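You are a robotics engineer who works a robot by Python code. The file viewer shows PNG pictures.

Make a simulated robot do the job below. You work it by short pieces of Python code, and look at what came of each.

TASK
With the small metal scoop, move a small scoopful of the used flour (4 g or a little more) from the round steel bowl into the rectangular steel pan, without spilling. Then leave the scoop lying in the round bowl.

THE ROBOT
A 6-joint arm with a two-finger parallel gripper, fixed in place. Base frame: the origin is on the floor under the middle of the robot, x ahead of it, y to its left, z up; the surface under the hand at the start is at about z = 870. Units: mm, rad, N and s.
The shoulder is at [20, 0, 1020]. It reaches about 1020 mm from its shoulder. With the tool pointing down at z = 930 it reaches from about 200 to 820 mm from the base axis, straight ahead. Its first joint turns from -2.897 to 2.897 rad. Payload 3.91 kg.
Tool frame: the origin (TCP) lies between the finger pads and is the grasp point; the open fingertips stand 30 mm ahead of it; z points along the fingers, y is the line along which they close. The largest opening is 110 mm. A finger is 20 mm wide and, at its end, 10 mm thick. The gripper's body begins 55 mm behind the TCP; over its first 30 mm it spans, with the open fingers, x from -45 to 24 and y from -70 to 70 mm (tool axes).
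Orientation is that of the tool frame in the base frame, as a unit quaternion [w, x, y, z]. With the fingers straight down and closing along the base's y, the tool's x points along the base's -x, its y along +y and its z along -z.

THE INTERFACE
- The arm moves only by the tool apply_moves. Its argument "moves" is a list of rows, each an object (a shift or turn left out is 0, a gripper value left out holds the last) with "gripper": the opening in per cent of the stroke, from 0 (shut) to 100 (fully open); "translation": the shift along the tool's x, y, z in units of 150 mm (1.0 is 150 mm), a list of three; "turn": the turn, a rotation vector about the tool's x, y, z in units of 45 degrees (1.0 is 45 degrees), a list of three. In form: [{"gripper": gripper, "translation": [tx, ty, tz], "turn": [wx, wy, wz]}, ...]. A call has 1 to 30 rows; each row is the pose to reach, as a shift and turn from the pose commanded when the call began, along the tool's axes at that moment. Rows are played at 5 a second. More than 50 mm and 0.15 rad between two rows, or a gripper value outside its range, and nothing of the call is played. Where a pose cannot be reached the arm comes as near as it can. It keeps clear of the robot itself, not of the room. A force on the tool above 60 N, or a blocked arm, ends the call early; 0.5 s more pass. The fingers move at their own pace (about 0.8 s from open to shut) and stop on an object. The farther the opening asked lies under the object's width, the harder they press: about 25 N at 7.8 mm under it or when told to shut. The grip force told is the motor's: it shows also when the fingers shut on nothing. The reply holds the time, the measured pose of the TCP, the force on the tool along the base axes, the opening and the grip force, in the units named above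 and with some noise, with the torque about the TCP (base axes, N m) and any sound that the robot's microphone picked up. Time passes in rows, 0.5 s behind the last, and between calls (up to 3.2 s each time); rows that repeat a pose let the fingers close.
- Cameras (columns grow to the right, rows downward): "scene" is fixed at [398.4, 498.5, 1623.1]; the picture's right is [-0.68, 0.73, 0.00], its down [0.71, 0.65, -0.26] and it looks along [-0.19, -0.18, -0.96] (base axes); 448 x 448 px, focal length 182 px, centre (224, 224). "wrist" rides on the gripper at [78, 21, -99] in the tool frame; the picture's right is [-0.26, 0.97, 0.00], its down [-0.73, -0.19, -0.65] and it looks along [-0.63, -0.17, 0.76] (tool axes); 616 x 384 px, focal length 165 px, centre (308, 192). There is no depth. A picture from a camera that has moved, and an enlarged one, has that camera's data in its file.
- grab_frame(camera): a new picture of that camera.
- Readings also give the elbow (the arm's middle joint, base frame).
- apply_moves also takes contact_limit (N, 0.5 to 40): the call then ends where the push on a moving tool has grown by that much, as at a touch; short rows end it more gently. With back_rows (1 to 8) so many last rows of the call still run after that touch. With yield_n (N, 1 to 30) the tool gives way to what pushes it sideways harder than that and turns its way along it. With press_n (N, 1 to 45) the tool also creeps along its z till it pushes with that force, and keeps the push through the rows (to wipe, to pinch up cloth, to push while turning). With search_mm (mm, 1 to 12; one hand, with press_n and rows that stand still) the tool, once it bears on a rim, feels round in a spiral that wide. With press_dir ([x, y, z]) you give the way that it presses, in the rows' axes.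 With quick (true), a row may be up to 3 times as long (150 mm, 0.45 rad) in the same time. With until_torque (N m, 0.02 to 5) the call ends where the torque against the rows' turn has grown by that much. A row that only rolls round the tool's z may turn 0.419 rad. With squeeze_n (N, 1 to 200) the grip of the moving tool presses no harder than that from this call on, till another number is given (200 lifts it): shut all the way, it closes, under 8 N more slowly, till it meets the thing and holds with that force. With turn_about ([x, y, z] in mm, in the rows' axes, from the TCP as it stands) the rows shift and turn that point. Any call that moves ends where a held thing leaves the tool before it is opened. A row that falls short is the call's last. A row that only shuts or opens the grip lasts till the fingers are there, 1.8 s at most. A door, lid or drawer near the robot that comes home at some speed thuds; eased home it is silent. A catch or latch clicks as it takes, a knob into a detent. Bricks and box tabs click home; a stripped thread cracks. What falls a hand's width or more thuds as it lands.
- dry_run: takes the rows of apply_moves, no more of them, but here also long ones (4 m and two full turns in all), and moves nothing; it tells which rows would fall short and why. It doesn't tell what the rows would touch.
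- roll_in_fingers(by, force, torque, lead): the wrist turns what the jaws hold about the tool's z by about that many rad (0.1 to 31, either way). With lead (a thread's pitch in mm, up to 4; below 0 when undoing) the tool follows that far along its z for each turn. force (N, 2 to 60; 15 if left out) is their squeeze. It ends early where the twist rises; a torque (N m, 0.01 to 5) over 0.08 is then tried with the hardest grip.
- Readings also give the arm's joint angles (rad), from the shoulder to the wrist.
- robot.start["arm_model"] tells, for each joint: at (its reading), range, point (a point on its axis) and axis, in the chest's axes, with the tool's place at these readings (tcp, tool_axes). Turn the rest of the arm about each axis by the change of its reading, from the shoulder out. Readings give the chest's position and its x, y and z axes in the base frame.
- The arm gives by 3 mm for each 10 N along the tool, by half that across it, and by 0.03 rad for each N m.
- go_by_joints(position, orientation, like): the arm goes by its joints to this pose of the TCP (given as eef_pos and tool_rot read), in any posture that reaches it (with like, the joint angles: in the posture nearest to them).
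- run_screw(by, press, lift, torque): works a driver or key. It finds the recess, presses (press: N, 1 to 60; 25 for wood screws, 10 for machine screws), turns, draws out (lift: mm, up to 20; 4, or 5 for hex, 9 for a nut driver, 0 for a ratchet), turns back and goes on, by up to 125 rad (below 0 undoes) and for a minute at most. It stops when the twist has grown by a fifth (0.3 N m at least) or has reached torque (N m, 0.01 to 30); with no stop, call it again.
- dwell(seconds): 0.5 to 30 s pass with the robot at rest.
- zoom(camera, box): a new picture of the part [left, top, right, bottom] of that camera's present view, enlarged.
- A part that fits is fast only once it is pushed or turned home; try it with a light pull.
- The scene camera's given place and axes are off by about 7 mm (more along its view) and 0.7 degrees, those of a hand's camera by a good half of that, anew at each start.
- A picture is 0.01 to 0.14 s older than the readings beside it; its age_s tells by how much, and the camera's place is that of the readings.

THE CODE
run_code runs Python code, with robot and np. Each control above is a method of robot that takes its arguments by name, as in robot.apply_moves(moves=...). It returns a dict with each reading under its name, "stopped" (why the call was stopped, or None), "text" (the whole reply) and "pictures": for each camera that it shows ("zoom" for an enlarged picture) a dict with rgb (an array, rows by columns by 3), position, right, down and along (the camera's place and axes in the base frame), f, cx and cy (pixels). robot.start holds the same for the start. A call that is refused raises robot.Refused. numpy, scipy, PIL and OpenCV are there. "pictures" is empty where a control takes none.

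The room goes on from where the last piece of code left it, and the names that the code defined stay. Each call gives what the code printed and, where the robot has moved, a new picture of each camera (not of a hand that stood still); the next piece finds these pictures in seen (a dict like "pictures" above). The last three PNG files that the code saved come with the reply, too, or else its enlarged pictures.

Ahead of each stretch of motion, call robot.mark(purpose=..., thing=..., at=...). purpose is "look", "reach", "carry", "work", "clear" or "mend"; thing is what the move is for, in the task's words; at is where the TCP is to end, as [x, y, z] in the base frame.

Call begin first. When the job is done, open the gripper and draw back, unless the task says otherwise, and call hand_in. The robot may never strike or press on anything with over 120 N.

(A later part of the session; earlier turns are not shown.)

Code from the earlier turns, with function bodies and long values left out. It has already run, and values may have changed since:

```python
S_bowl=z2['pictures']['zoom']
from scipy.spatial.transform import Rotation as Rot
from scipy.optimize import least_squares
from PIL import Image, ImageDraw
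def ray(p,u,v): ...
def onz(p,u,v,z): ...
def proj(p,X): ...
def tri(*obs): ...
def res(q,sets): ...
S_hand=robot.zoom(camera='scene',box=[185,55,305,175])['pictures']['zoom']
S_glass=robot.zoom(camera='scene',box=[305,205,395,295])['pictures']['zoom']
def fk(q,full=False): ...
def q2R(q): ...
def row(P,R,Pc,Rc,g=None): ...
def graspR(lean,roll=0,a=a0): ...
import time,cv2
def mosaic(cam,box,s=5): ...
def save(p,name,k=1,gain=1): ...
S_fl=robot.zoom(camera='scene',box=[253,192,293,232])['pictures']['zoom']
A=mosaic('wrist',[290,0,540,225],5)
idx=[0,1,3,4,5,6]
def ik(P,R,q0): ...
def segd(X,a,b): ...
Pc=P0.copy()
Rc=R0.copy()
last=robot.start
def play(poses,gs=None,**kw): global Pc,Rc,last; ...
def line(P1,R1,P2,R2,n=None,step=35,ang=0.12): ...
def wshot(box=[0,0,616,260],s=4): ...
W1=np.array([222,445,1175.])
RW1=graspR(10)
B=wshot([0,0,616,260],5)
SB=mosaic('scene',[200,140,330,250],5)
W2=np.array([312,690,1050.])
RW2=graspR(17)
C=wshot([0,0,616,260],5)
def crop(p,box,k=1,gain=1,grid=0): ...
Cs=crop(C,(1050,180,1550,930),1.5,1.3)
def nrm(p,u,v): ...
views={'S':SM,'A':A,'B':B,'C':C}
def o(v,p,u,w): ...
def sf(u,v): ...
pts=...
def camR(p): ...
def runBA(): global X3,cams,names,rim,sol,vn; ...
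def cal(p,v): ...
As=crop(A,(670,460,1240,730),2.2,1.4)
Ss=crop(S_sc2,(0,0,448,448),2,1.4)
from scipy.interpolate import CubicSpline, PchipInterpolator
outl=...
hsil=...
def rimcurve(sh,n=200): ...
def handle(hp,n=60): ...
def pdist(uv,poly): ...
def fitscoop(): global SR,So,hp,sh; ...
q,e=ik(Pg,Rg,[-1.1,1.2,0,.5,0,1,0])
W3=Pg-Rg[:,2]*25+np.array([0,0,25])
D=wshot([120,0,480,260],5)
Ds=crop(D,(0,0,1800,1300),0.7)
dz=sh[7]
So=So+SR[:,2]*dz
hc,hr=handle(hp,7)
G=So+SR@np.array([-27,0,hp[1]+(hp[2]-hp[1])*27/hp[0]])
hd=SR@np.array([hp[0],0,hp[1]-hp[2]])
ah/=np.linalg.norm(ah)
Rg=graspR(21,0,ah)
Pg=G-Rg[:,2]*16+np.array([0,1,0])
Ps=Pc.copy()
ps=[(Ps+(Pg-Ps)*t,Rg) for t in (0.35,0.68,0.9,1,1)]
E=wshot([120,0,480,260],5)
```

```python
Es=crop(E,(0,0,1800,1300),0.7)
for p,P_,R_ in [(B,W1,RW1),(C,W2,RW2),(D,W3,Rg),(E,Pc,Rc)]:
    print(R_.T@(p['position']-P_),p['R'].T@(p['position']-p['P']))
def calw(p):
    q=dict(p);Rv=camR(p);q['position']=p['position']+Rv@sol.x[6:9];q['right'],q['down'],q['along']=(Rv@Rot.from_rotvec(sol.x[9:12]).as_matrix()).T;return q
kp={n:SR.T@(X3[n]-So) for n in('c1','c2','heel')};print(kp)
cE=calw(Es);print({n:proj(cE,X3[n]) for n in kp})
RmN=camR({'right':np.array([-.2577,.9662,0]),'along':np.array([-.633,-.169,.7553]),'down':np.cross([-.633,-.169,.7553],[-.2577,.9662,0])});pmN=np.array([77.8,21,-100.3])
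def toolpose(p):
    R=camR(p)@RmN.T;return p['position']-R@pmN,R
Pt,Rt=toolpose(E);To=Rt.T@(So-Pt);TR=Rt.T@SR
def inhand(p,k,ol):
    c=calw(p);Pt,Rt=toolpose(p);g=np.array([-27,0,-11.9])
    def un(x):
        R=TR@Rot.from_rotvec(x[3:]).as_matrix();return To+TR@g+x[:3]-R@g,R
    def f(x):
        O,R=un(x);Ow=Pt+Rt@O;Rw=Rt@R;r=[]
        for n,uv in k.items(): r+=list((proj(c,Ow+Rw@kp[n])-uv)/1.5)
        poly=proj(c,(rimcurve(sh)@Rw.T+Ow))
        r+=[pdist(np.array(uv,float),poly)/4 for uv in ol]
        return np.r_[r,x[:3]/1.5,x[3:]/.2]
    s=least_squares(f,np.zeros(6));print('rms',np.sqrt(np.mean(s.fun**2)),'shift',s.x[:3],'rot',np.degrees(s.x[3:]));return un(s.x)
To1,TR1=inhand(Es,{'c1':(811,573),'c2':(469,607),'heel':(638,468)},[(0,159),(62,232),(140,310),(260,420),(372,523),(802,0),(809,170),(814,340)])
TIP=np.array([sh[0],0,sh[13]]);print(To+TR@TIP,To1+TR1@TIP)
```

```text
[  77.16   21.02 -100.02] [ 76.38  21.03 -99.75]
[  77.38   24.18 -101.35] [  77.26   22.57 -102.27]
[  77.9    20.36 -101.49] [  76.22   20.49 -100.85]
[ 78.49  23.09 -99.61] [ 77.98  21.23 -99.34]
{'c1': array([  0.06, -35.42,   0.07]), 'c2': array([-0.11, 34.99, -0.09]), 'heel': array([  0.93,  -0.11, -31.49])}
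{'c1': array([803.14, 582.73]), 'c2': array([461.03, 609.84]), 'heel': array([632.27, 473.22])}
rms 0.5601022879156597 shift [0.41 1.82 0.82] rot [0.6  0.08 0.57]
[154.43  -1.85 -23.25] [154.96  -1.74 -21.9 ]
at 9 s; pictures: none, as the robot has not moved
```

```python
To,TR=To1,TR1
fo=[(425,98),(585,120),(700,210),(795,370),(812,530),(770,645),(634,762),(460,782),(290,738),(125,565),(92,400),(115,285),(200,190),(330,118)]
Xf=np.array([onz(cal(S_fl,'S'),u/2,v/2,883) for u,v in fo])
s=least_squares(lambda q:np.hypot(*(Xf[:,:2]-q[:2]).T)-q[2],[66,478,66]);print('flour',s.x)
rin=[(205,71),(132,89),(84,135),(60,205),(78,272),(135,335),(225,364),(305,344),(357,290),(375,225),(357,158),(265,80)]
print('inner rim',[round(float(np.hypot(*(onz(cal(S_bowl,'S'),u,v,993)[:2]-rim[:2]))),1) for u,v in rin])
BC=rim[:2].copy()
def SRot(az,pitch,roll=0): return Rot.from_euler('ZYX',[az,pitch,roll],degrees=True).as_matrix()
def tool_from(tip,az,pitch,roll=0):
    Rs=SRot(az,pitch,roll);R=Rs@TR.T;O=np.array(tip,float)-Rs@TIP
    return O-R@To,R
def scoop_from(P,R):
    Rs=R@TR;O=P+R@To;return np.r_[O+Rs@TIP,Rot.from_matrix(Rs).as_euler('ZYX',degrees=True)]
AZ=-55;hv=np.array([np.cos(np.radians(AZ)),np.sin(np.radians(AZ))])
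def inb(u,z,pitch,az=None): return np.r_[BC+hv*u,870+z,AZ if az is None else az,pitch,0]
prof=np.array([(0,2),(48,2)]+[(np.sqrt(123**2-(115-z)**2),z) for z in (6,12,20,30,45,60,80,100)]+[(123,123.5),(130,123.5)])
def bowld(X):
    X=np.atleast_2d(X);uv=np.c_[np.hypot(*(X[:,:2]-BC).T),X[:,2]-870]
    return np.array([abs(pdist(p,prof)) for p in uv])
def boxd(X,lo,hi): 
    X=np.atleast_2d(X);return np.linalg.norm(np.maximum(0,np.maximum(lo-X,X-hi)),axis=1)
boxp=np.array([[x,y,z] for x in(-45,0,40) for y in(-72,-36,0,36,72) for z in(-55,-88,-120)],float)
fing=np.array([[x,y,z] for x in(-10,10) for y in(-20,20) for z in(30,10)],float)
trough=np.array([[x,37*np.sin(a),-34*np.cos(a)] for x in(0,30,60) for a in np.linspace(-1.57,1.57,7)])
def clear(P,R):
    Rs=R@TR;O=P+R@To;hc,hr=handle(hp,12)
    sc=np.vstack([trough,rimcurve(sh,21)])@Rs.T+O
    return dict(box=bowld(boxp@R.T+P).min(),wrist=bowld(P-205*R[:,2])[0]-62,cam=bowld(P+R@[88,24,-110])[0]-32,fing=bowld(fing@R.T+P).min(),
      hand=(bowld(hc@Rs.T+O)-hr).min(),heel=bowld(sc[:21]).min(),lip=bowld(sc[21:]).min(),pan=boxd(sc,np.array([344,343,860]),np.array([512,603,972])).min())
def check(states,q=None):
    q=np.array(last['joint angles']) if q is None else q;Pp,Rp=Pc,Rc
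    for s_ in states:
        P,R=tool_from(s_[:3],*s_[3:]);q,e=ik(P,R,q)
        print(np.round(s_).astype(int),'q',q[idx],'d %.0f %.2f'%(np.linalg.norm(P-Pp),Rot.from_matrix(Rp.T@R).magnitude()),' '.join('%s %.0f'%kv for kv in clear(P,R).items()));Pp,Rp=P,R
    return q
def path(keys,step=35,ang=0.11,ease=True):
    K=np.array(keys,float);d=np.maximum(np.linalg.norm(np.diff(K[:,:3],axis=0),axis=1)/step,np.radians(np.linalg.norm(np.diff(K[:,3:],axis=0),axis=1))/ang)
    t=np.r_[0,np.cumsum(d)];f=PchipInterpolator(t,K)
    tt=np.linspace(0,t[-1],300);S=f(tt);T=[tool_from(s_[:3],*s_[3:]) for s_ in S]
    c=np.r_[0,np.cumsum([max(np.linalg.norm(T[i+1][0]-T[i][0])/step,np.linalg.norm(S[i+1,:3]-S[i,:3])/step,Rot.from_matrix(T[i][1].T@T[i+1][1]).magnitude()/ang) for i in range(299)])]
    w=np.ones(int(np.ceil(c[-1]))+(2 if ease else 0))
    if ease and len(w)>=4: w[0]=w[-1]=.33;w[1]=w[-2]=.67
    return f(np.interp(np.cumsum(w)/w.sum()*c[-1],c,tt))
s0=scoop_from(Pc,Rc);print(s0)
K1=[s0,s0+[-8,2,40,0,0,2],[285,615,1005,-72,5,-3],[170,545,1035,-62,18,0],[75,495,1005,-56,36,0],inb(-25,45,53)]
st1=path(K1,step=40);qb=check(st1)
_=check([inb(-25,15,53),inb(-20,4,52),inb(0,4,48),inb(25,4,41),inb(45,5,35),inb(60,10,31),inb(72,17,27),inb(86,35,20),inb(98,70,10),inb(100,120,0),inb(100,150,-6)],qb)
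```

```text
flour [ 65.91 477.97  68.9 ]
inner rim [120.3, 120.2, 119.0, 122.2, 121.8, 122.8, 123.2, 121.8, 120.2, 121.8, 122.1, 122.0]
[376.91 642.98 870.24 -80.11   0.11 -10.07]
[375 644 883 -80   0  -9] q [-1.13  1.32  0.29  0.2   1.22 -0.62] d 13 0.01 box 190 wrist 215 cam 176 fing 291 hand 289 heel 233 lip 216 pan 41
[370 645 908 -80   0  -8] q [-1.14  1.28  0.3   0.18  1.23 -0.61] d 26 0.02 box 188 wrist 219 cam 171 fing 281 hand 278 heel 222 lip 204 pan 42
[354 642 940 -79   1  -7] q [-1.17  1.19  0.4   0.16  1.2  -0.6 ] d 39 0.03 box 180 wrist 220 cam 159 fing 261 hand 257 heel 202 lip 181 pan 39
[335 635 966 -77   2  -5] q [-1.19  1.09  0.53  0.16  1.15 -0.62] d 39 0.04 box 165 wrist 217 cam 145 fing 237 hand 233 heel 179 lip 157 pan 34
[313 627 987 -75   3  -4] q [-1.22  0.99  0.66  0.17  1.09 -0.65] d 39 0.05 box 148 wrist 214 cam 133 fing 213 hand 209 heel 157 lip 134 pan 39
[ 289  617 1003  -72    5   -3] q [-1.24  0.9   0.78  0.18  1.03 -0.68] d 39 0.05 box 132 wrist 211 cam 122 fing 189 hand 184 heel 134 lip 111 pan 58
[ 264  604 1014  -70    7   -2] q [-1.27  0.8   0.91  0.21  0.96 -0.71] d 39 0.06 box 119 wrist 207 cam 113 fing 166 hand 159 heel 110 lip 87 pan 81
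[ 239  589 1023  -68    9   -1] q [-1.3   0.71  1.04  0.24  0.88 -0.75] d 39 0.06 box 113 wrist 207 cam 108 fing 144 hand 137 heel 89 lip 66 pan 105
[ 214  572 1030  -66   12   -1] q [-1.32  0.62  1.17  0.3   0.81 -0.8 ] d 39 0.06 box 115 wrist 210 cam 109 fing 126 hand 118 heel 74 lip 51 pan 130
[ 188  556 1034  -63   15    0] q [-1.35  0.53  1.29  0.37  0.74 -0.86] d 39 0.07 box 124 wrist 215 cam 115 fing 112 hand 105 heel 65 lip 43 pan 155
[ 160  539 1035  -61   19    0] q [-1.37  0.45  1.4   0.47  0.67 -0.95] d 39 0.08 box 134 wrist 220 cam 124 fing 106 hand 98 heel 63 lip 43 pan 180
[ 131  523 1030  -59   24    0] q [-1.4   0.38  1.52  0.61  0.59 -1.07] d 39 0.08 box 139 wrist 223 cam 134 fing 103 hand 96 heel 66 lip 52 pan 205
[ 102  506 1021  -58   29    0] q [-1.42  0.3   1.64  0.83  0.52 -1.26] d 39 0.10 box 136 wrist 214 cam 137 fing 103 hand 97 heel 72 lip 67 pan 230
[  78  495 1008  -56   35    0] q [-1.43  0.26  1.76  1.15  0.47 -1.56] d 29 0.11 box 124 wrist 189 cam 114 fing 103 hand 95 heel 75 lip 80 pan 250
[ 65 495 987 -56  41   0] q [-1.42  0.25  1.84  1.53  0.49 -1.93] d 17 0.11 box 107 wrist 157 cam 88 fing 95 hand 85 heel 65 lip 79 pan 257
[ 56 496 954 -55  47   0] q [-1.4   0.29  1.94  1.91  0.58 -2.31] d 27 0.11 box 78 wrist 110 cam 56 fing 74 hand 63 heel 46 lip 72 pan 261
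[ 53 498 928 -55  51   0] q [-1.38  0.34  1.99  2.09  0.69 -2.51] d 22 0.07 box 57 wrist 75 cam 39 fing 55 hand 46 heel 36 lip 56 pan 262
[ 53 499 915 -55  53   0] q [-1.37  0.37  2.01  2.16  0.75 -2.59] d 11 0.03 box 48 wrist 58 cam 35 fing 45 hand 40 heel 30 lip 43 pan 262
[ 53 499 885 -55  53   0] q [-1.37  0.44  2.03  2.23  0.8  -2.68] d 437 0.99 box 33 wrist 28 cam 33 fing 16 hand 24 heel 18 lip 13 pan 262
[ 55 495 874 -55  52   0] q [-1.37  0.46  2.04  2.23  0.8  -2.71] d 12 0.02 box 28 wrist 19 cam 28 fing 7 hand 20 heel 20 lip 2 pan 260
[ 67 478 874 -55  48   0] q [-1.36  0.43  2.04  2.16  0.74 -2.66] d 11 0.07 box 27 wrist 27 cam 20 fing 18 hand 24 heel 33 lip 2 pan 249
[ 81 458 874 -55  41   0] q [-1.36  0.4   2.03  2.02  0.62 -2.55] d 14 0.12 box 26 wrist 39 cam 10 fing 20 hand 20 heel 43 lip 2 pan 237
[ 93 441 875 -55  35   0] q [-1.36  0.39  2.02  1.86  0.52 -2.42] d 12 0.10 box 27 wrist 48 cam 3 fing 28 hand 14 heel 42 lip 3 pan 227
[101 429 880 -55  31   0] q [-1.37  0.37  2.02  1.71  0.47 -2.29] d 8 0.07 box 30 wrist 57 cam -4 fing 36 hand 13 heel 43 lip 2 pan 220
[108 419 887 -55  27   0] q [-1.38  0.35  2.    1.52  0.42 -2.11] d 5 0.07 box 30 wrist 67 cam -8 fing 41 hand 13 heel 45 lip 1 pan 214
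[116 408 905 -55  20   0] q [-1.4   0.33  1.96  1.09  0.38 -1.68] d 4 0.12 box 37 wrist 89 cam -4 fing 45 hand 12 heel 55 lip 5 pan 208
[123 398 940 -55  10   0] q [-1.45  0.31  1.87  0.48  0.47 -1.09] d 11 0.17 box 45 wrist 125 cam 26 fing 49 hand 10 heel 72 lip 15 pan 203
[124 396 990 -55   0   0] q [-1.51  0.32  1.75  0.14  0.68 -0.76] d 25 0.17 box 68 wrist 171 cam 74 fing 48 hand 16 heel 80 lip 23 pan 206
[ 124  396 1020  -55   -6    0] q [-1.54  0.33  1.67  0.02  0.82 -0.66] d 14 0.10 box 85 wrist 192 cam 101 fing 50 hand 22 heel 83 lip 35 pan 212
at 9 s; pictures: none, as the robot has not moved
```

```python
def intool(p,P,R):
    q=dict(p);q['position']=R.T@(p['position']-P)
    for k in('right','down','along'):q[k]=R.T@p[k]
    return q
H1=intool(cal(crop(S_hand,(250,20,410,180),5,1.7),'S'),*toolpose(A))
print(proj(intool(cal(SB,'S'),*toolpose(B)),pmN))
u,v=proj(intool(cal(SB,'S'),*toolpose(B)),pmN).astype(int)
H2=intool(cal(crop(SB,(0,0,450,450),2,1.7),'S'),*toolpose(B))
pm_true=pmN+RmN@sol.x[6:9]
for nme,H in(('H1',H1),('H2',H2)):
    im=Image.fromarray(H['rgb']);d=ImageDraw.Draw(im)
    cs=np.array([[x,y,z] for x in(-21,21) for y in(-21,21) for z in(0,-25)],float)@RmN.T+pm_true
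    uv=proj(H,cs)
    for i in range(8):
        for j in range(i):
            if bin(i^j).count('1')==1:d.line([*uv[i],*uv[j]],fill='red')
    im.save(nme+'.png')
print(cs)
H3=robot.zoom(camera='scene',box=[245,275,330,360])['pictures']['zoom'];save(H3,'H3',2,1.3)
```

```text
[155.79 119.83]
[[ 100.62    2.89  -86.33]
 [ 116.45    7.11 -105.21]
 [  69.96   -5.29 -113.85]
 [  85.79   -1.07 -132.73]
 [  89.79   43.47  -86.33]
 [ 105.62   47.69 -105.21]
 [  59.14   35.29 -113.85]
 [  74.96   39.51 -132.73]]
at 9 s; pictures: H1.png, H2.png, H3.png
```

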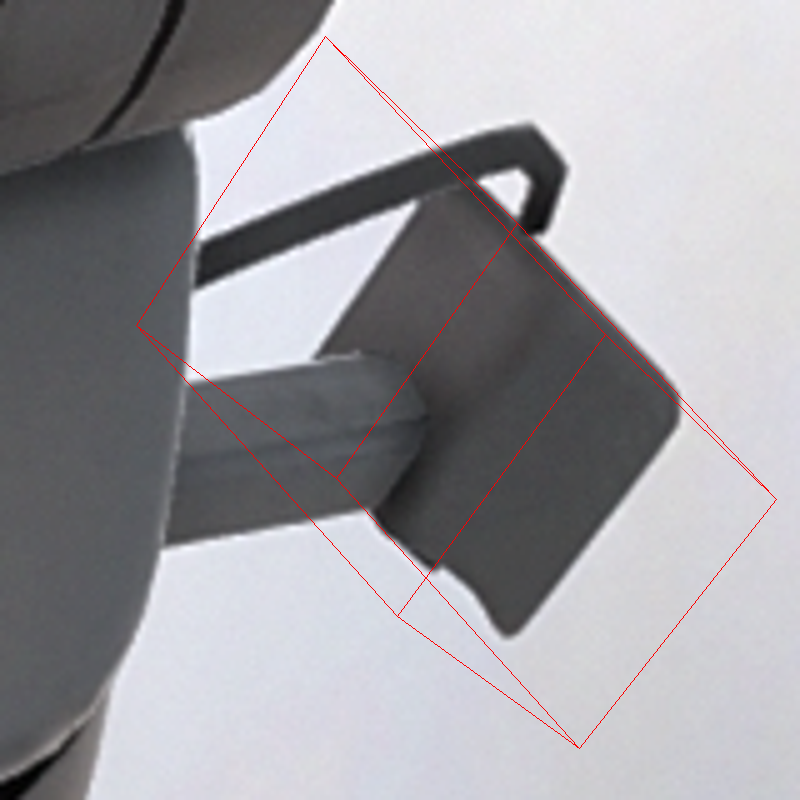

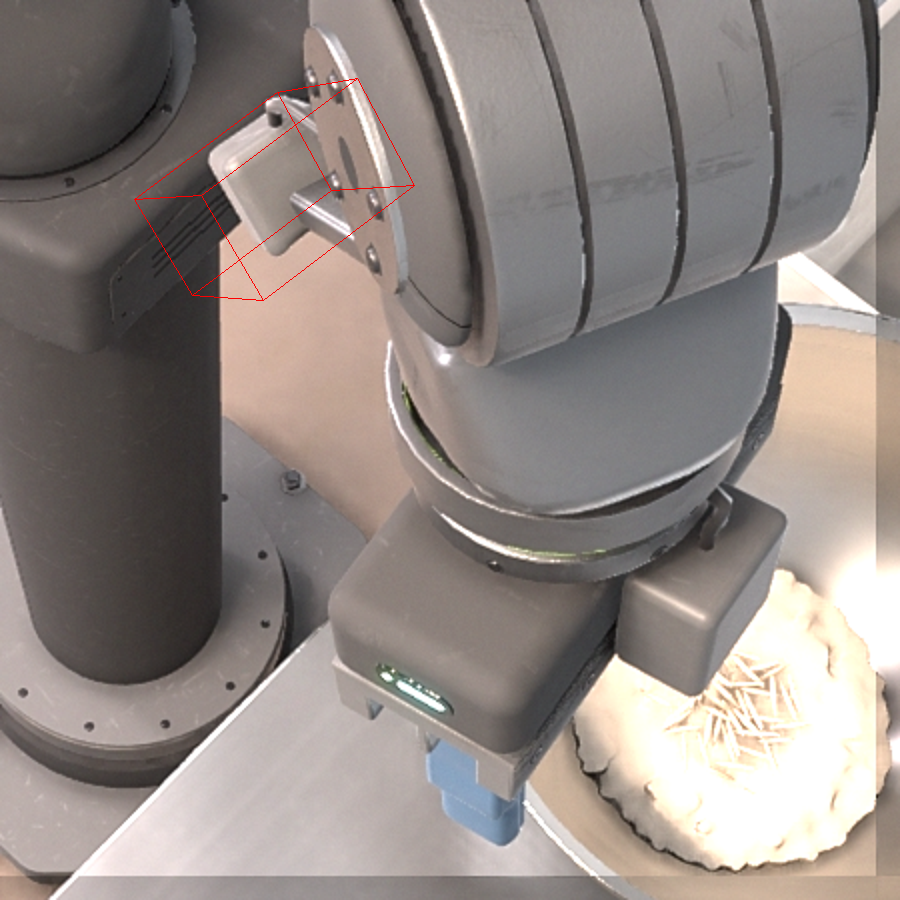

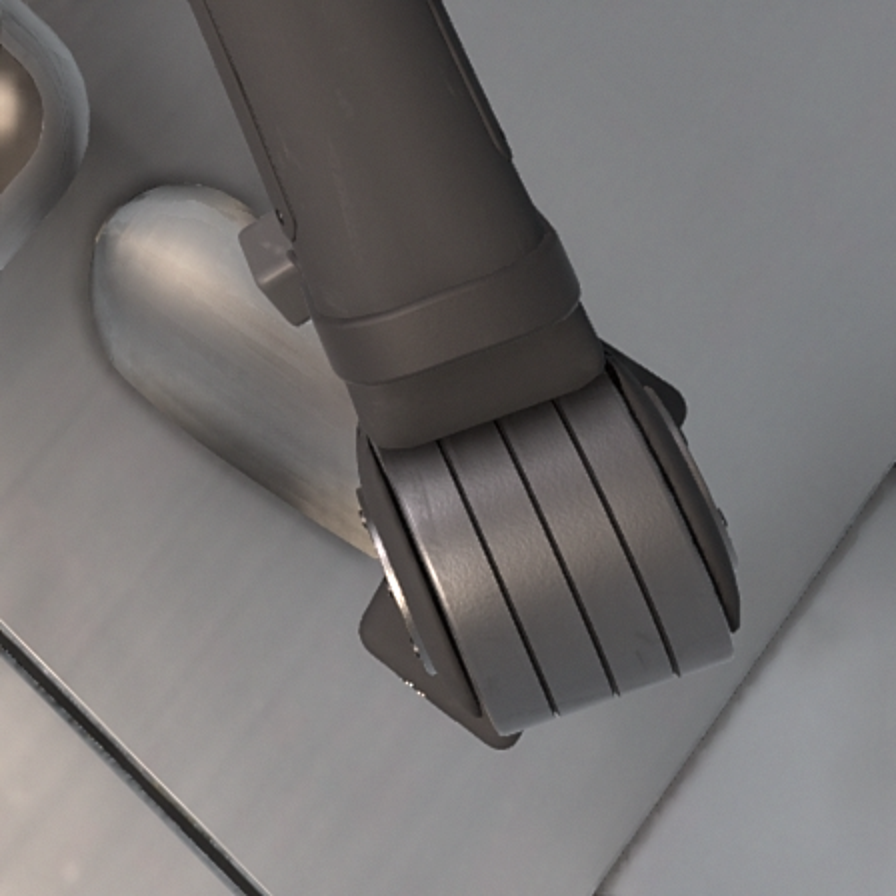

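```python
camp=np.array([[x,y,z] for x in(-14,0,14) for y in(-14,0,14) for z in(0,-12,-25)]+[[9,0,-34]],float)@RmN.T+pmN
camp=np.vstack([camp,[camp[-1]+(np.array([35,10,-125])-camp[-1])*t for t in(.2,.4,.6)]])
def clear(P,R):
    Rs=R@TR;O=P+R@To;hc,hr=handle(hp,12)
    sc=np.vstack([trough,rimcurve(sh,21)])@Rs.T+O
    return dict(box=bowld(boxp@R.T+P).min(),wrist=bowld(P-205*R[:,2])[0]-62,cam=bowld(camp@R.T+P).min(),fing=bowld(fing@R.T+P).min(),
      hand=(bowld(hc@Rs.T+O)-hr).min(),heel=bowld(sc[:21]).min(),lip=bowld(sc[21:]).min(),pan=boxd(sc,np.array([344,343,860]),np.array([512,603,972])).min())
_=check([inb(-25,15,53),inb(-20,4,52),inb(0,4,47),inb(25,4,40),inb(45,5,34),inb(60,10,30),inb(72,17,26),inb(86,35,19),inb(98,70,10),inb(100,120,0),inb(100,150,-6)],qb)
K1=[s0,s0+[-8,2,40,0,0,2],[285,615,1005,-72,5,-3],[170,545,1035,-62,18,0],[80,495,1005,-56,34,0],inb(-20,60,49)]
st1=path(K1,step=40)
def poses(st): return [tool_from(s_[:3],*s_[3:]) for s_ in st]
print(robot.dry_run(moves=[row(P,R,Pc,Rc) for P,R in poses(st1)])['text'])
```

```text
[ 53 499 885 -55  53   0] q [-1.37  0.44  2.03  2.23  0.8  -2.68] d 437 0.99 box 33 wrist 28 cam 44 fing 16 hand 24 heel 18 lip 13 pan 262
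[ 55 495 874 -55  52   0] q [-1.37  0.46  2.04  2.23  0.8  -2.71] d 12 0.02 box 28 wrist 19 cam 38 fing 7 hand 20 heel 20 lip 2 pan 260
[ 67 478 874 -55  47   0] q [-1.36  0.43  2.03  2.15  0.71 -2.64] d 10 0.09 box 28 wrist 29 cam 31 fing 15 hand 21 heel 31 lip 2 pan 250
[ 81 458 874 -55  40   0] q [-1.37  0.4   2.03  2.    0.59 -2.53] d 14 0.12 box 27 wrist 41 cam 22 fing 18 hand 17 heel 41 lip 2 pan 237
[ 93 441 875 -55  34   0] q [-1.37  0.39  2.01  1.84  0.5  -2.39] d 12 0.10 box 27 wrist 49 cam 15 fing 26 hand 10 heel 41 lip 3 pan 228
[101 429 880 -55  30   0] q [-1.37  0.37  2.01  1.68  0.45 -2.25] d 8 0.07 box 30 wrist 58 cam 8 fing 34 hand 10 heel 42 lip 2 pan 220
[108 419 887 -55  26   0] q [-1.38  0.36  1.99  1.48  0.41 -2.07] d 5 0.07 box 31 wrist 68 cam 5 fing 39 hand 9 heel 44 lip 1 pan 214
[116 408 905 -55  19   0] q [-1.41  0.34  1.95  1.03  0.38 -1.63] d 4 0.12 box 37 wrist 89 cam 11 fing 43 hand 9 heel 54 lip 5 pan 208
[123 398 940 -55  10   0] q [-1.45  0.31  1.87  0.48  0.47 -1.09] d 13 0.16 box 45 wrist 125 cam 43 fing 49 hand 10 heel 72 lip 15 pan 203
[124 396 990 -55   0   0] q [-1.51  0.32  1.75  0.14  0.68 -0.76] d 25 0.17 box 68 wrist 171 cam 90 fing 48 hand 16 heel 80 lip 23 pan 206
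[ 124  396 1020  -55   -6    0] q [-1.54  0.33  1.67  0.02  0.82 -0.66] d 14 0.10 box 85 wrist 192 cam 115 fing 50 hand 22 heel 83 lip 35 pan 212
every row is in reach
at 9 s; pictures: scene, wrist
```

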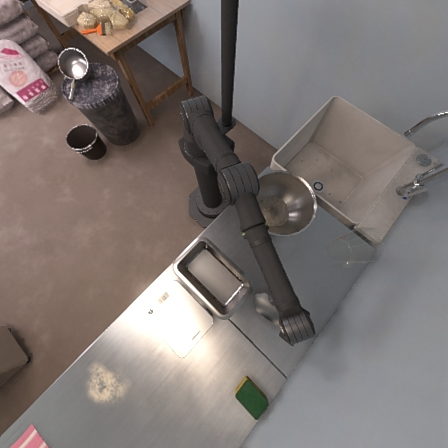

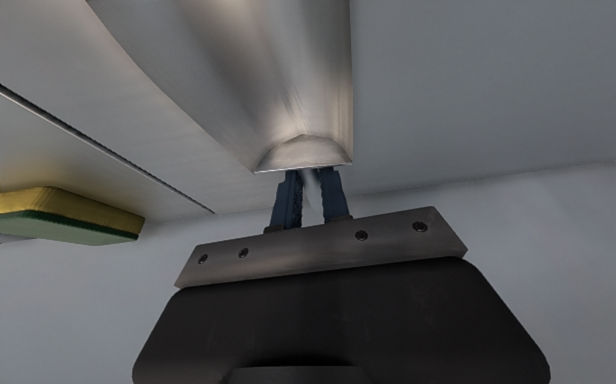

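```python
Pend=tool_from(K1[-1][:3],*K1[-1][3:])[0]
robot.mark(purpose='carry',thing='small metal scoop',at=list(map(float,Pend)))
st=path([s0,s0+[-8,2,40,0,0,2],[285,615,1005,-72,3,-3],[250,597,1020,-68,5,0]],step=40)
r=play(poses(st))
E2=wshot([120,0,480,260],5);E2s=crop(E2,(0,0,1800,1300),0.7);save(E2s,'E2',1,1.3)
def sview(X,half=45,name='sv',gain=1.3,overlay=False):
    u,v=proj(robot.start['pictures']['scene'],X)
    z=robot.zoom(camera='scene',box=[u-half,v-half,u+half,v+half])['pictures']['zoom']
    z=cal(crop(z,(0,0,448,448),2,gain),'S');im=Image.fromarray(z['rgb'])
    if overlay:
        P,R=toolpose(robot.grab_frame(camera='wrist')['pictures']['wrist']);d=ImageDraw.Draw(im)
        for a,b in proj(z,(rimcurve(sh,41)@TR.T+To)@R.T+P): d.ellipse([a-1.5,b-1.5,a+1.5,b+1.5],fill='red')
    im.save(name+'.png');return z
V1=sview(Pc+Rc@(To+TR@[40,0,-10]),45,'V1',overlay=True)
```

```text
clock: 10.8
eef_pos: [190.3, 734.7, 1069.8]
tool_rot: [-0.199, 0.804, -0.544, -0.137]
wrist_force: [0.0, 0.3, -2.8]
torque: [0.01, 0.06, 0.0]
grip_width: 17.6
grasp_force: 24.7
joint angles: [-1.309, 0.768, 0.0, 0.958, 0.152, 0.946, -0.7]
elbow: [89.4, 263.6, 1342.2]
joints allow a turn about the tool's z of: [3.665, -2.269]
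chest position: [-0.5, -0.2, 1020.3]
chest axes: [[1.0, 0.0, 0.0], [0.0, 1.0, 0.0], [0.0, 0.0, 1.0]]
err [-1.08  0.73  1.84] [0.   0.04 0.26]
at 11 s; pictures: scene, wrist, E2.png, V1.png
```

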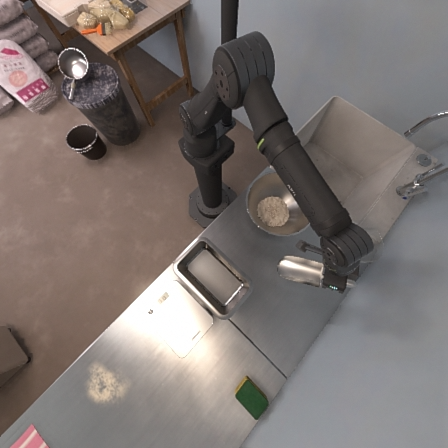

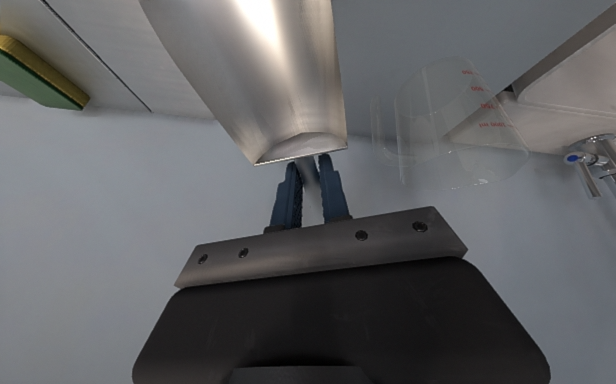

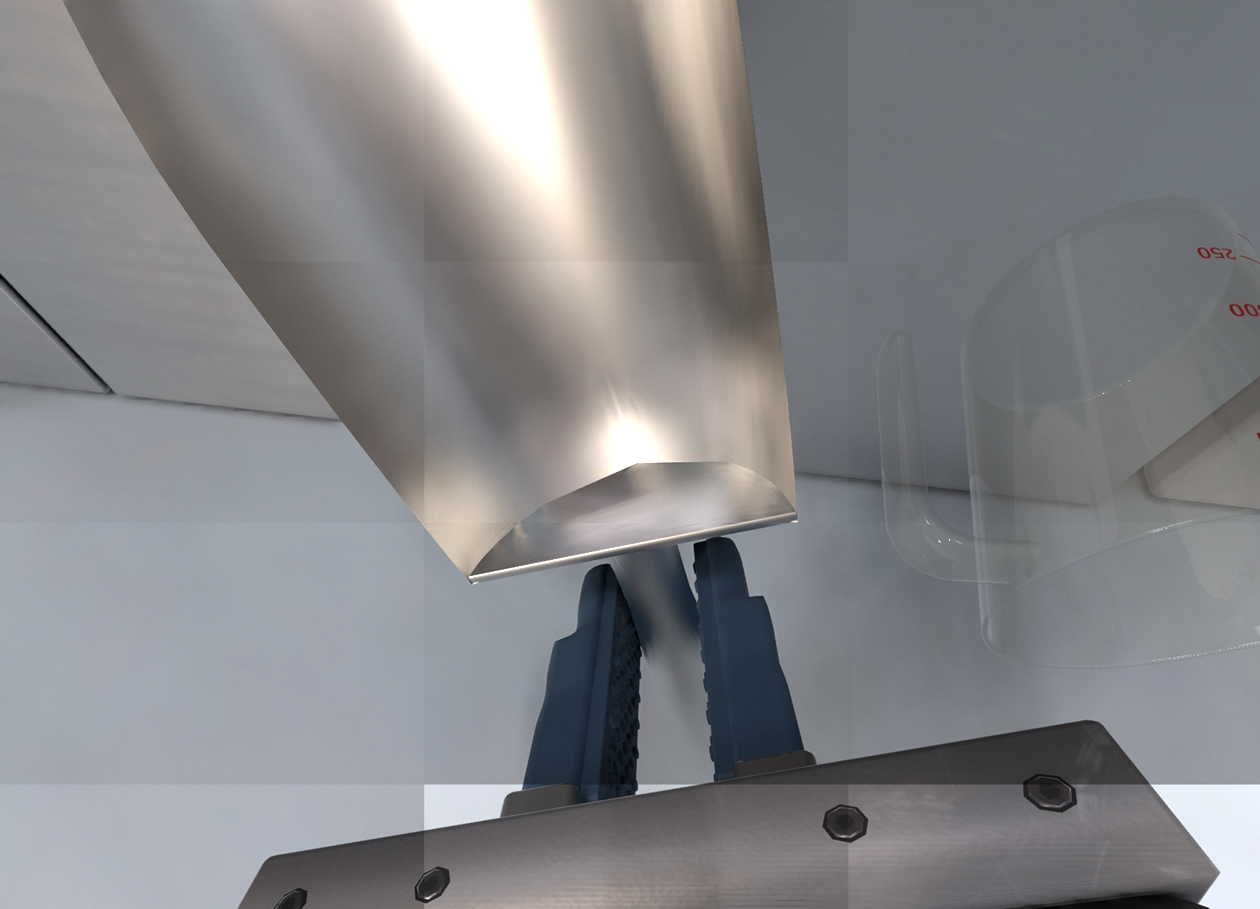

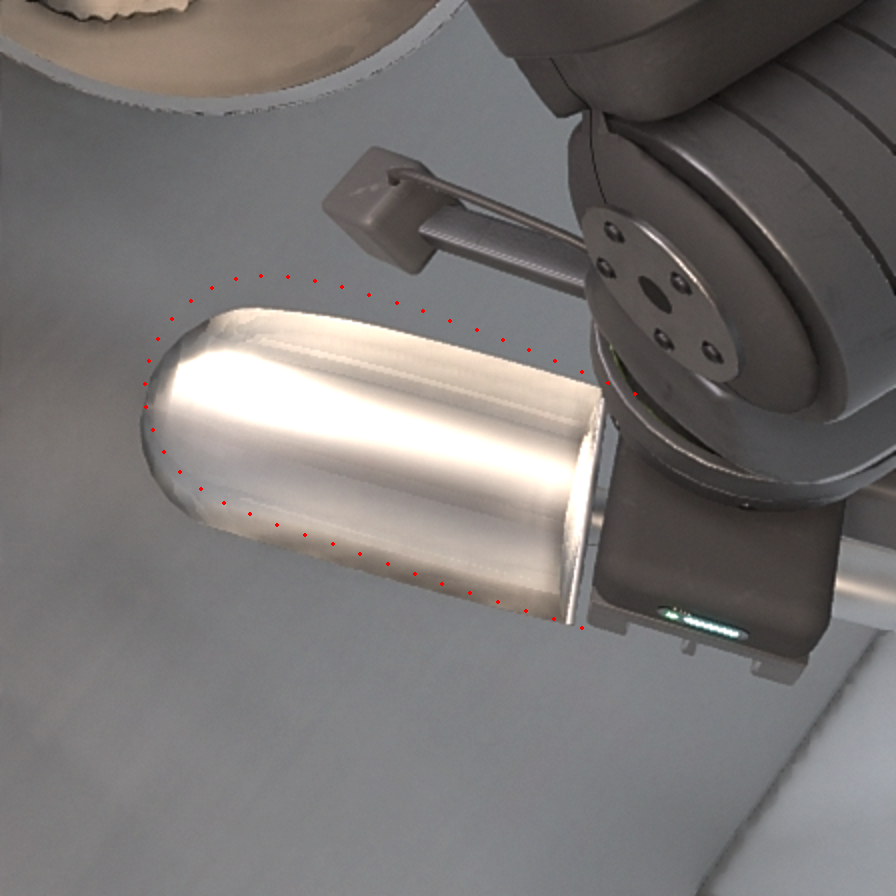

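```python
def inhand(p,k,ol,sv=None,svo=(),svk={}):
    c=calw(p);Pt,Rt=toolpose(p);g=np.array([-35,0,-11.])
    def un(x):
        R=TR@Rot.from_rotvec(x[3:]).as_matrix();return To+TR@g+x[:3]-R@g,R
    def f(x):
        O,R=un(x);Ow=Pt+Rt@O;Rw=Rt@R;r=[]
        for n,uv in k.items(): r+=list((proj(c,Ow+Rw@kp[n])-uv)/1.5)
        rc=rimcurve(sh)@Rw.T+Ow;poly=proj(c,rc)
        r+=[pdist(np.array(uv,float),poly)/4 for uv in ol]
        if sv is not None:
            poly=proj(sv,rc);r+=[pdist(np.array(uv,float),poly)/6 for uv in svo]
            for n,uv in svk.items(): r+=list((proj(sv,Ow+Rw@kp[n])-uv)/6)
        return np.r_[r,x[:3]/1.5,x[3:]/.5]
    s=least_squares(f,np.zeros(6));print('rms %.2f'%np.sqrt(np.mean(s.fun**2)),'shift',s.x[:3],'rot',np.degrees(s.x[3:]));return un(s.x)
k2={'c1':(797,517),'c2':(470,581),'heel':(638,463)};ol2=[(63,0),(152,165),(250,300),(345,425),(737,0),(760,170),(780,340)]
inhand(E2s,k2,ol2)
To2,TR2=inhand(E2s,k2,ol2,V1,[(480,353),(350,319),(250,307),(185,335),(150,380),(140,430),(155,480),(205,525),(330,565),(460,600)],{'c1':(604,390),'c2':(572,625)})
print(To2,TR2,sep='\n')
E3=wshot([120,0,480,260],5);E3s=crop(E3,(0,0,1800,1300),0.7);save(E3s,'E3',1,1.3)
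```

```text
rms 0.35 shift [0.03 0.13 0.12] rot [ 1.91 13.65  3.44]
rms 0.76 shift [ 0.33  0.19 -0.33] rot [ 1.68 13.52  3.31]
[26.45 -3.44  2.41]
[[ 0.99 -0.03 -0.13]
 [-0.05 -0.99 -0.16]
 [-0.12  0.16 -0.98]]
at 11 s; pictures: E3.png
```

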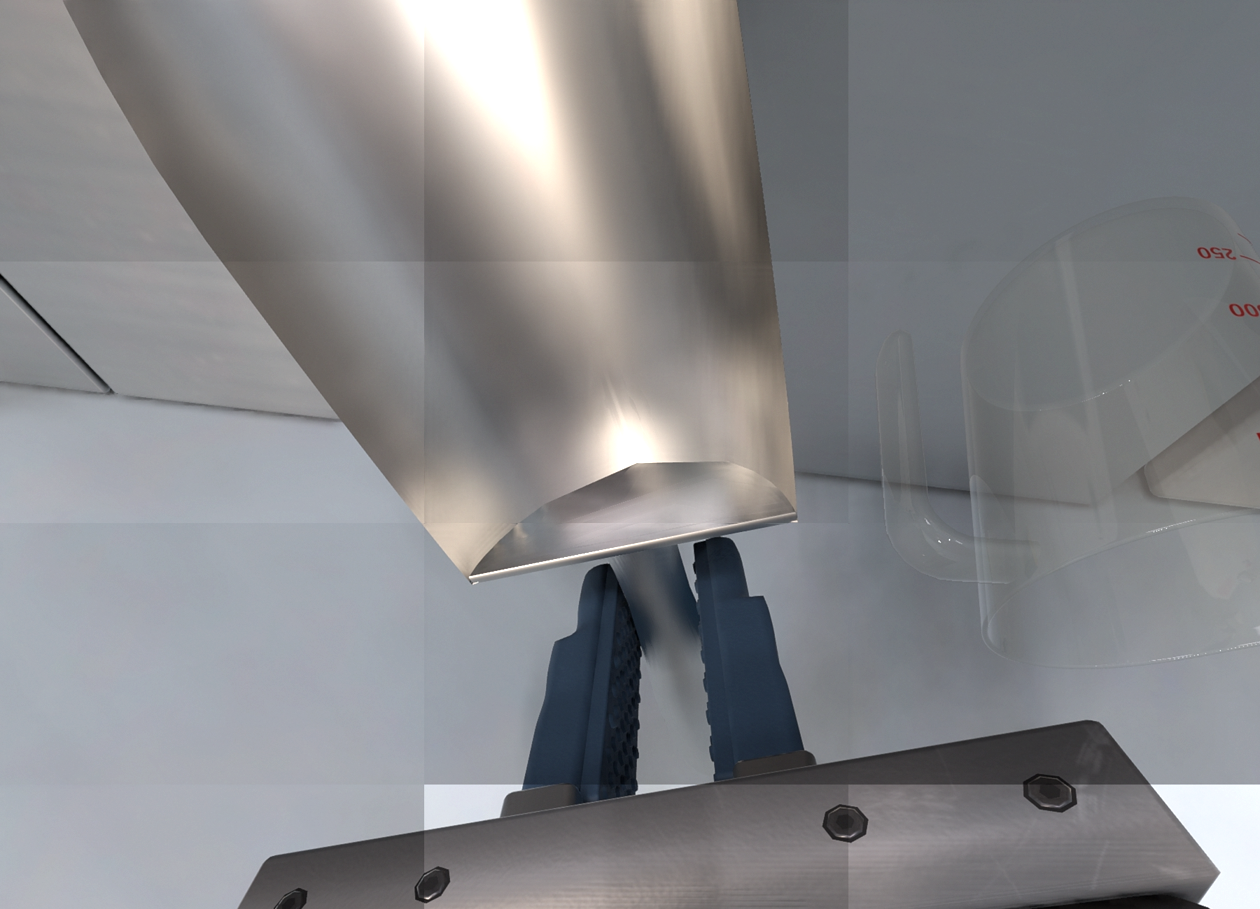

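```python
To,TR=To2,TR2
r=robot.dwell(seconds=1.0);print(r['text']);last=r
E4=wshot([120,0,480,260],5);E4s=crop(E4,(0,0,1800,1300),0.7);save(E4s,'E4',1,1.3)
```

```text
clock: 11.8
eef_pos: [190.5, 735.1, 1069.3]
tool_rot: [-0.199, 0.803, -0.544, -0.137]
wrist_force: [-0.2, 0.7, -1.1]
mean force: [0.06, 0.24, -1.16]
torque: [0.05, 0.01, 0.02]
grip_width: 17.6
grasp_force: 24.7
joint angles: [-1.309, 0.77, 0.0, 0.958, 0.152, 0.948, -0.7]
elbow: [87.4, 260.3, 1342.9]
chest position: [-0.5, -0.2, 1020.3]
chest axes: [[1.0, 0.0, 0.0], [0.0, 1.0, 0.0], [0.0, 0.0, 1.0]]
at 12 s; pictures: scene, wrist, E4.png
```

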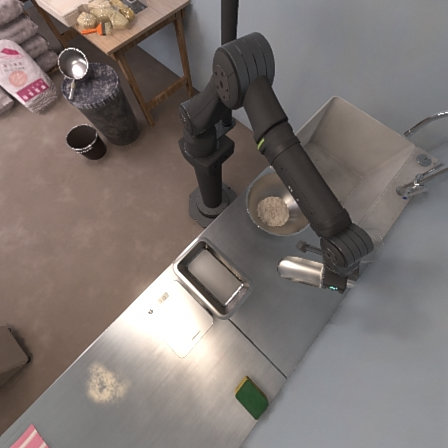

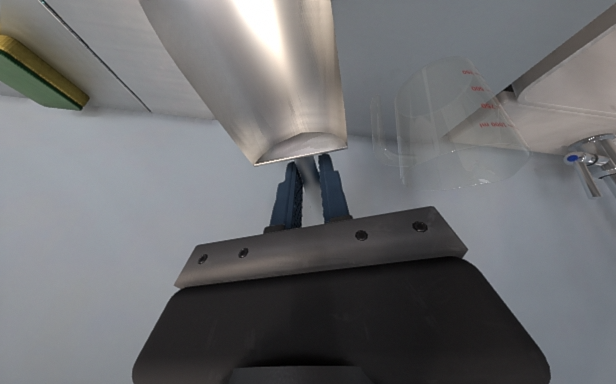

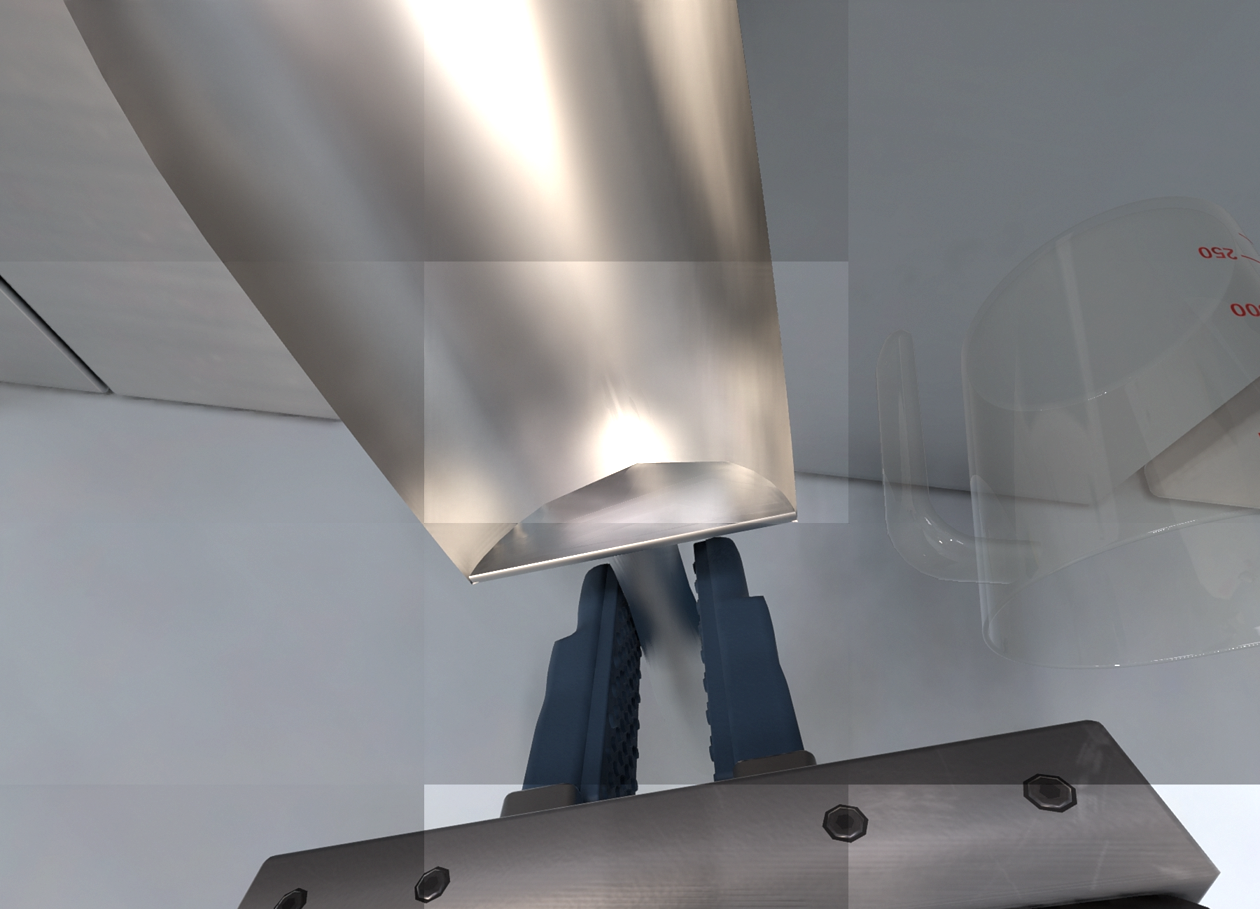

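```python
outs=[]
for v,p in (('S',Ss),('A',As),('D',Ds),('C',Cs)):
    c=cal(p,v);ax0=So+SR@[0,0,hp[1]];dirh=SR@np.array([-1,0,(hp[2]-hp[1])/hp[0]])
    ss=np.arange(-10,100,0.1);tt=np.arange(-14,14,0.1)
    lat=np.cross(dirh,ax0-c['position']);lat/=np.linalg.norm(lat)
    X=ax0+ss[None,:,None]*dirh+tt[:,None,None]*lat
    uv=proj(c,X).astype(np.float32)-0.5
    im=cv2.remap(p['rgb'],uv[...,0],uv[...,1],cv2.INTER_CUBIC).astype(float).mean(2)
    lo,hi=np.percentile(im[:,250:],[1,88]);outs.append(np.clip((im-lo)/(hi-lo)*200+20,0,255))
im=Image.fromarray(np.vstack(outs).astype(np.uint8)).convert('RGB');d=ImageDraw.Draw(im)
for s_ in range(0,100,10):
    for k in range(4):
        d.line([100+s_*10,k*280,100+s_*10,k*280+15],fill='yellow');d.text((103+s_*10,k*280),str(s_),fill='yellow')
        for rr in(-8,8):d.ellipse([99+s_*10,k*280+139+rr*10,101+s_*10,k*280+141+rr*10],fill='red')
im.save('prof.png')
```

```text
at 12 s; pictures: prof.png
```

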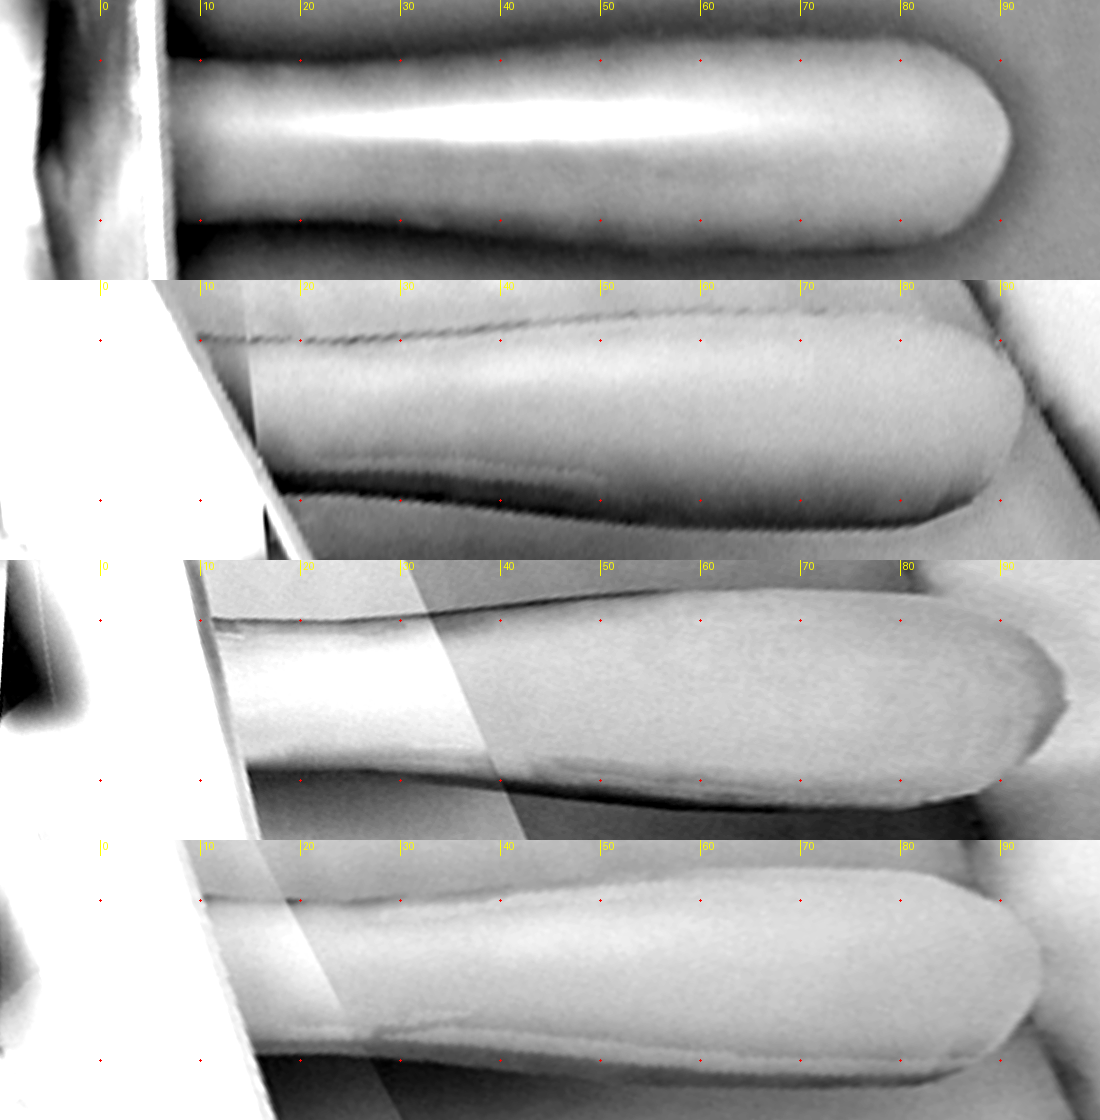

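```python
sn=scoop_from(Pc,Rc);print('now',sn)
AZ2=-69
sd=np.array([281,532,870.6,AZ2,0,-10.8])
st=path([sn,[272,565,935,-67,11,-6],sd+[0,0,12,0,2,0],sd],step=30)
st=np.vstack([st[:-1],(st[-2]*.35+st[-1]*.65),st[-1]])
q=check(st)
Pd,Rd=poses(st)[-1];Rs_d=Rd@TR;O_d=Pd+Rd@To
def hpt(s_,O,Rs): return O+Rs@np.array([-s_,0,hp[1]+(hp[2]-hp[1])*s_/hp[0]])
def regrip(O,Rs,lam,s_,zlow):
    hd=Rs@np.array([hp[0],0,hp[1]-hp[2]]);ah=np.array([hd[0],hd[1],0]);ah/=np.linalg.norm(ah)
    R=graspR(-lam,0,ah);G=hpt(s_,O,Rs);l=np.radians(abs(lam));d=(G[2]-zlow-10*np.sin(l))/np.cos(l)
    return G-R[:,2]*(30-d),R
print('lowest finger',(fing@Rd.T+Pd)[:,2].min(),Rd)
sw=[regrip(O_d,Rs_d,l,s_,z) for l,s_,z in [(-3,26,876),(4,25,876),(11,24,876),(18,23,876),(25,23,876),(30,22.5,875.5)]]
for P,R in sw:
    q,e=ik(P,R,q);print(P,q[idx],'wrist',P-205*R[:,2])
print('jug handle',tri((cal(S_glass,'S'),125,303),(calw(E4s),897,340),(calw(C),2190,630)),tri((cal(S_glass,'S'),205,305),(calw(E4s),905,550)))
print(robot.dry_run(moves=[row(P,R,Pc,Rc) for P,R in poses(st)+sw])['text'])
```

```text
now [254.8  612.58 983.16 -64.33  18.45   2.44]
[257 606 978 -65  18   1] q [-1.3   0.77  0.97  0.16  0.96 -0.71] d 10 0.03 box 104 wrist 199 cam 118 fing 145 hand 140 heel 88 lip 69 pan 71
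[262 593 966 -65  16  -1] q [-1.28  0.79  0.98  0.18  0.99 -0.73] d 20 0.05 box 93 wrist 190 cam 108 fing 134 hand 131 heel 80 lip 65 pan 60
[269 575 947 -66  13  -4] q [-1.26  0.81  0.98  0.19  1.03 -0.74] d 30 0.07 box 75 wrist 174 cam 94 fing 123 hand 121 heel 72 lip 63 pan 50
[274 560 928 -67  10  -7] q [-1.25  0.85  0.99  0.18  1.06 -0.74] d 30 0.07 box 58 wrist 157 cam 80 fing 117 hand 118 heel 70 lip 66 pan 44
[278 544 910 -68   7  -9] q [-1.24  0.88  0.99  0.17  1.09 -0.73] d 30 0.07 box 45 wrist 141 cam 68 fing 117 hand 120 heel 74 lip 70 pan 39
[281 533 891 -69   3 -11] q [-1.23  0.92  0.98  0.15  1.12 -0.71] d 30 0.06 box 42 wrist 124 cam 59 fing 121 hand 123 heel 78 lip 74 pan 36
[281 532 877 -69   1 -11] q [-1.24  0.96  0.97  0.12  1.13 -0.69] d 20 0.04 box 43 wrist 112 cam 54 fing 126 hand 129 heel 83 lip 79 pan 36
[281 532 873 -69   0 -11] q [-1.24  0.97  0.96  0.11  1.13 -0.69] d 6 0.01 box 43 wrist 109 cam 53 fing 129 hand 131 heel 85 lip 81 pan 36
[281 532 871 -69   0 -11] q [-1.24  0.98  0.95  0.11  1.14 -0.68] d 3 0.01 box 43 wrist 107 cam 52 fing 130 hand 132 heel 86 lip 82 pan 36
lowest finger 876.1617971735894 [[ 0.31 -0.95 -0.07]
 [-0.94 -0.31  0.1 ]
 [-0.12  0.03 -0.99]]
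[228.68 678.74 906.48] [-1.26  0.99  0.92  0.03  1.18 -0.66] wrist [ 232.31  668.64 1111.2 ]
[228.34 679.68 906.62] [-1.29  1.05  0.82 -0.04  1.33 -0.62] wrist [ 223.51  693.13 1111.13]
[227.94 680.81 907.36] [-1.31  1.11  0.71 -0.11  1.49 -0.59] wrist [ 214.7   717.62 1108.59]
[227.47 682.11 907.62] [-1.33  1.18  0.58 -0.17  1.65 -0.58] wrist [ 206.04  741.72 1102.59]
[226.66 684.36 907.42] [-1.34  1.27  0.42 -0.24  1.82 -0.59] wrist [ 197.35  765.89 1093.21]
[226.34 685.24 906.48] [-1.35  1.35  0.29 -0.29  1.94 -0.61] wrist [ 191.67  781.7  1084.02]
jug handle (array([102.11, 771.21, 912.65]), [0.9, 1.3, 0.6]) (array([ 106.41,  775.21, 1005.38]), [1.1, 1.1])
every row is in reach
at 12 s; pictures: scene, wrist
```

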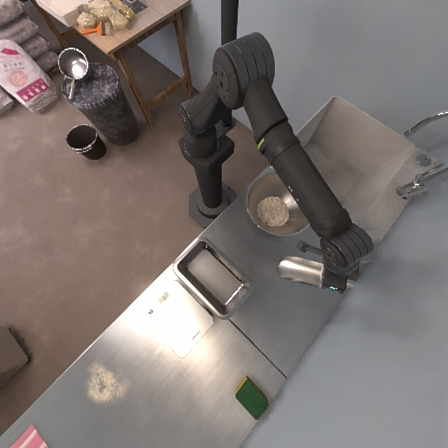

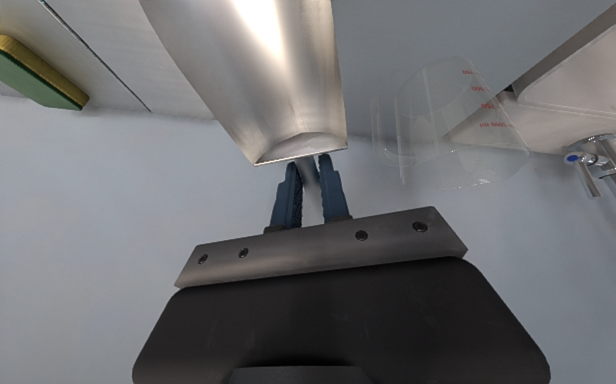

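```python
sd=np.array([284,518,870.6,AZ2,0,-10.8])
st=path([sn,[274,558,935,-67,11,-6],sd+[0,0,12,0,2,0],sd],step=30)
st=np.vstack([st[:-1],(st[-2]*.35+st[-1]*.65),st[-1]])
Pd,Rd=poses(st)[-1];Rs_d=Rd@TR;O_d=Pd+Rd@To
print({k:round(min(clear(*p)[k] for p in poses(st))) for k in('box','cam','lip','pan')})
robot.mark(purpose='mend',thing='small metal scoop',at=list(map(float,Pd)))
r=play(poses(st)+[(Pd,Rd)],[0]*len(st)+[30])
E5=wshot([120,0,480,260],5);E5s=crop(E5,(0,0,1800,1300),0.7);save(E5s,'E5',1,1.3)
```

```text
{'box': 34, 'cam': 49, 'lip': 62, 'pan': 33}
clock: 14.2
eef_pos: [230.4, 667.1, 907.4]
tool_rot: [-0.02, 0.808, -0.587, -0.057]
wrist_force: [0.5, -0.9, 0.6]
torque: [0.03, -0.02, 0.01]
grip_width: 32.4
grasp_force: 0.1
joint angles: [-1.236, 0.951, 0.0, 1.002, 0.108, 1.117, -0.695]
elbow: [123.3, 305.6, 1286.4]
joints allow a turn about the tool's z of: [3.665, -2.269]
chest position: [-0.5, -0.2, 1020.3]
chest axes: [[1.0, 0.0, 0.0], [0.0, 1.0, 0.0001], [0.0, -0.0001, 1.0]]
err [-1.23  1.37 -0.37] [-0.3   0.05 -0.01]
at 14 s; pictures: scene, wrist, E5.png
```

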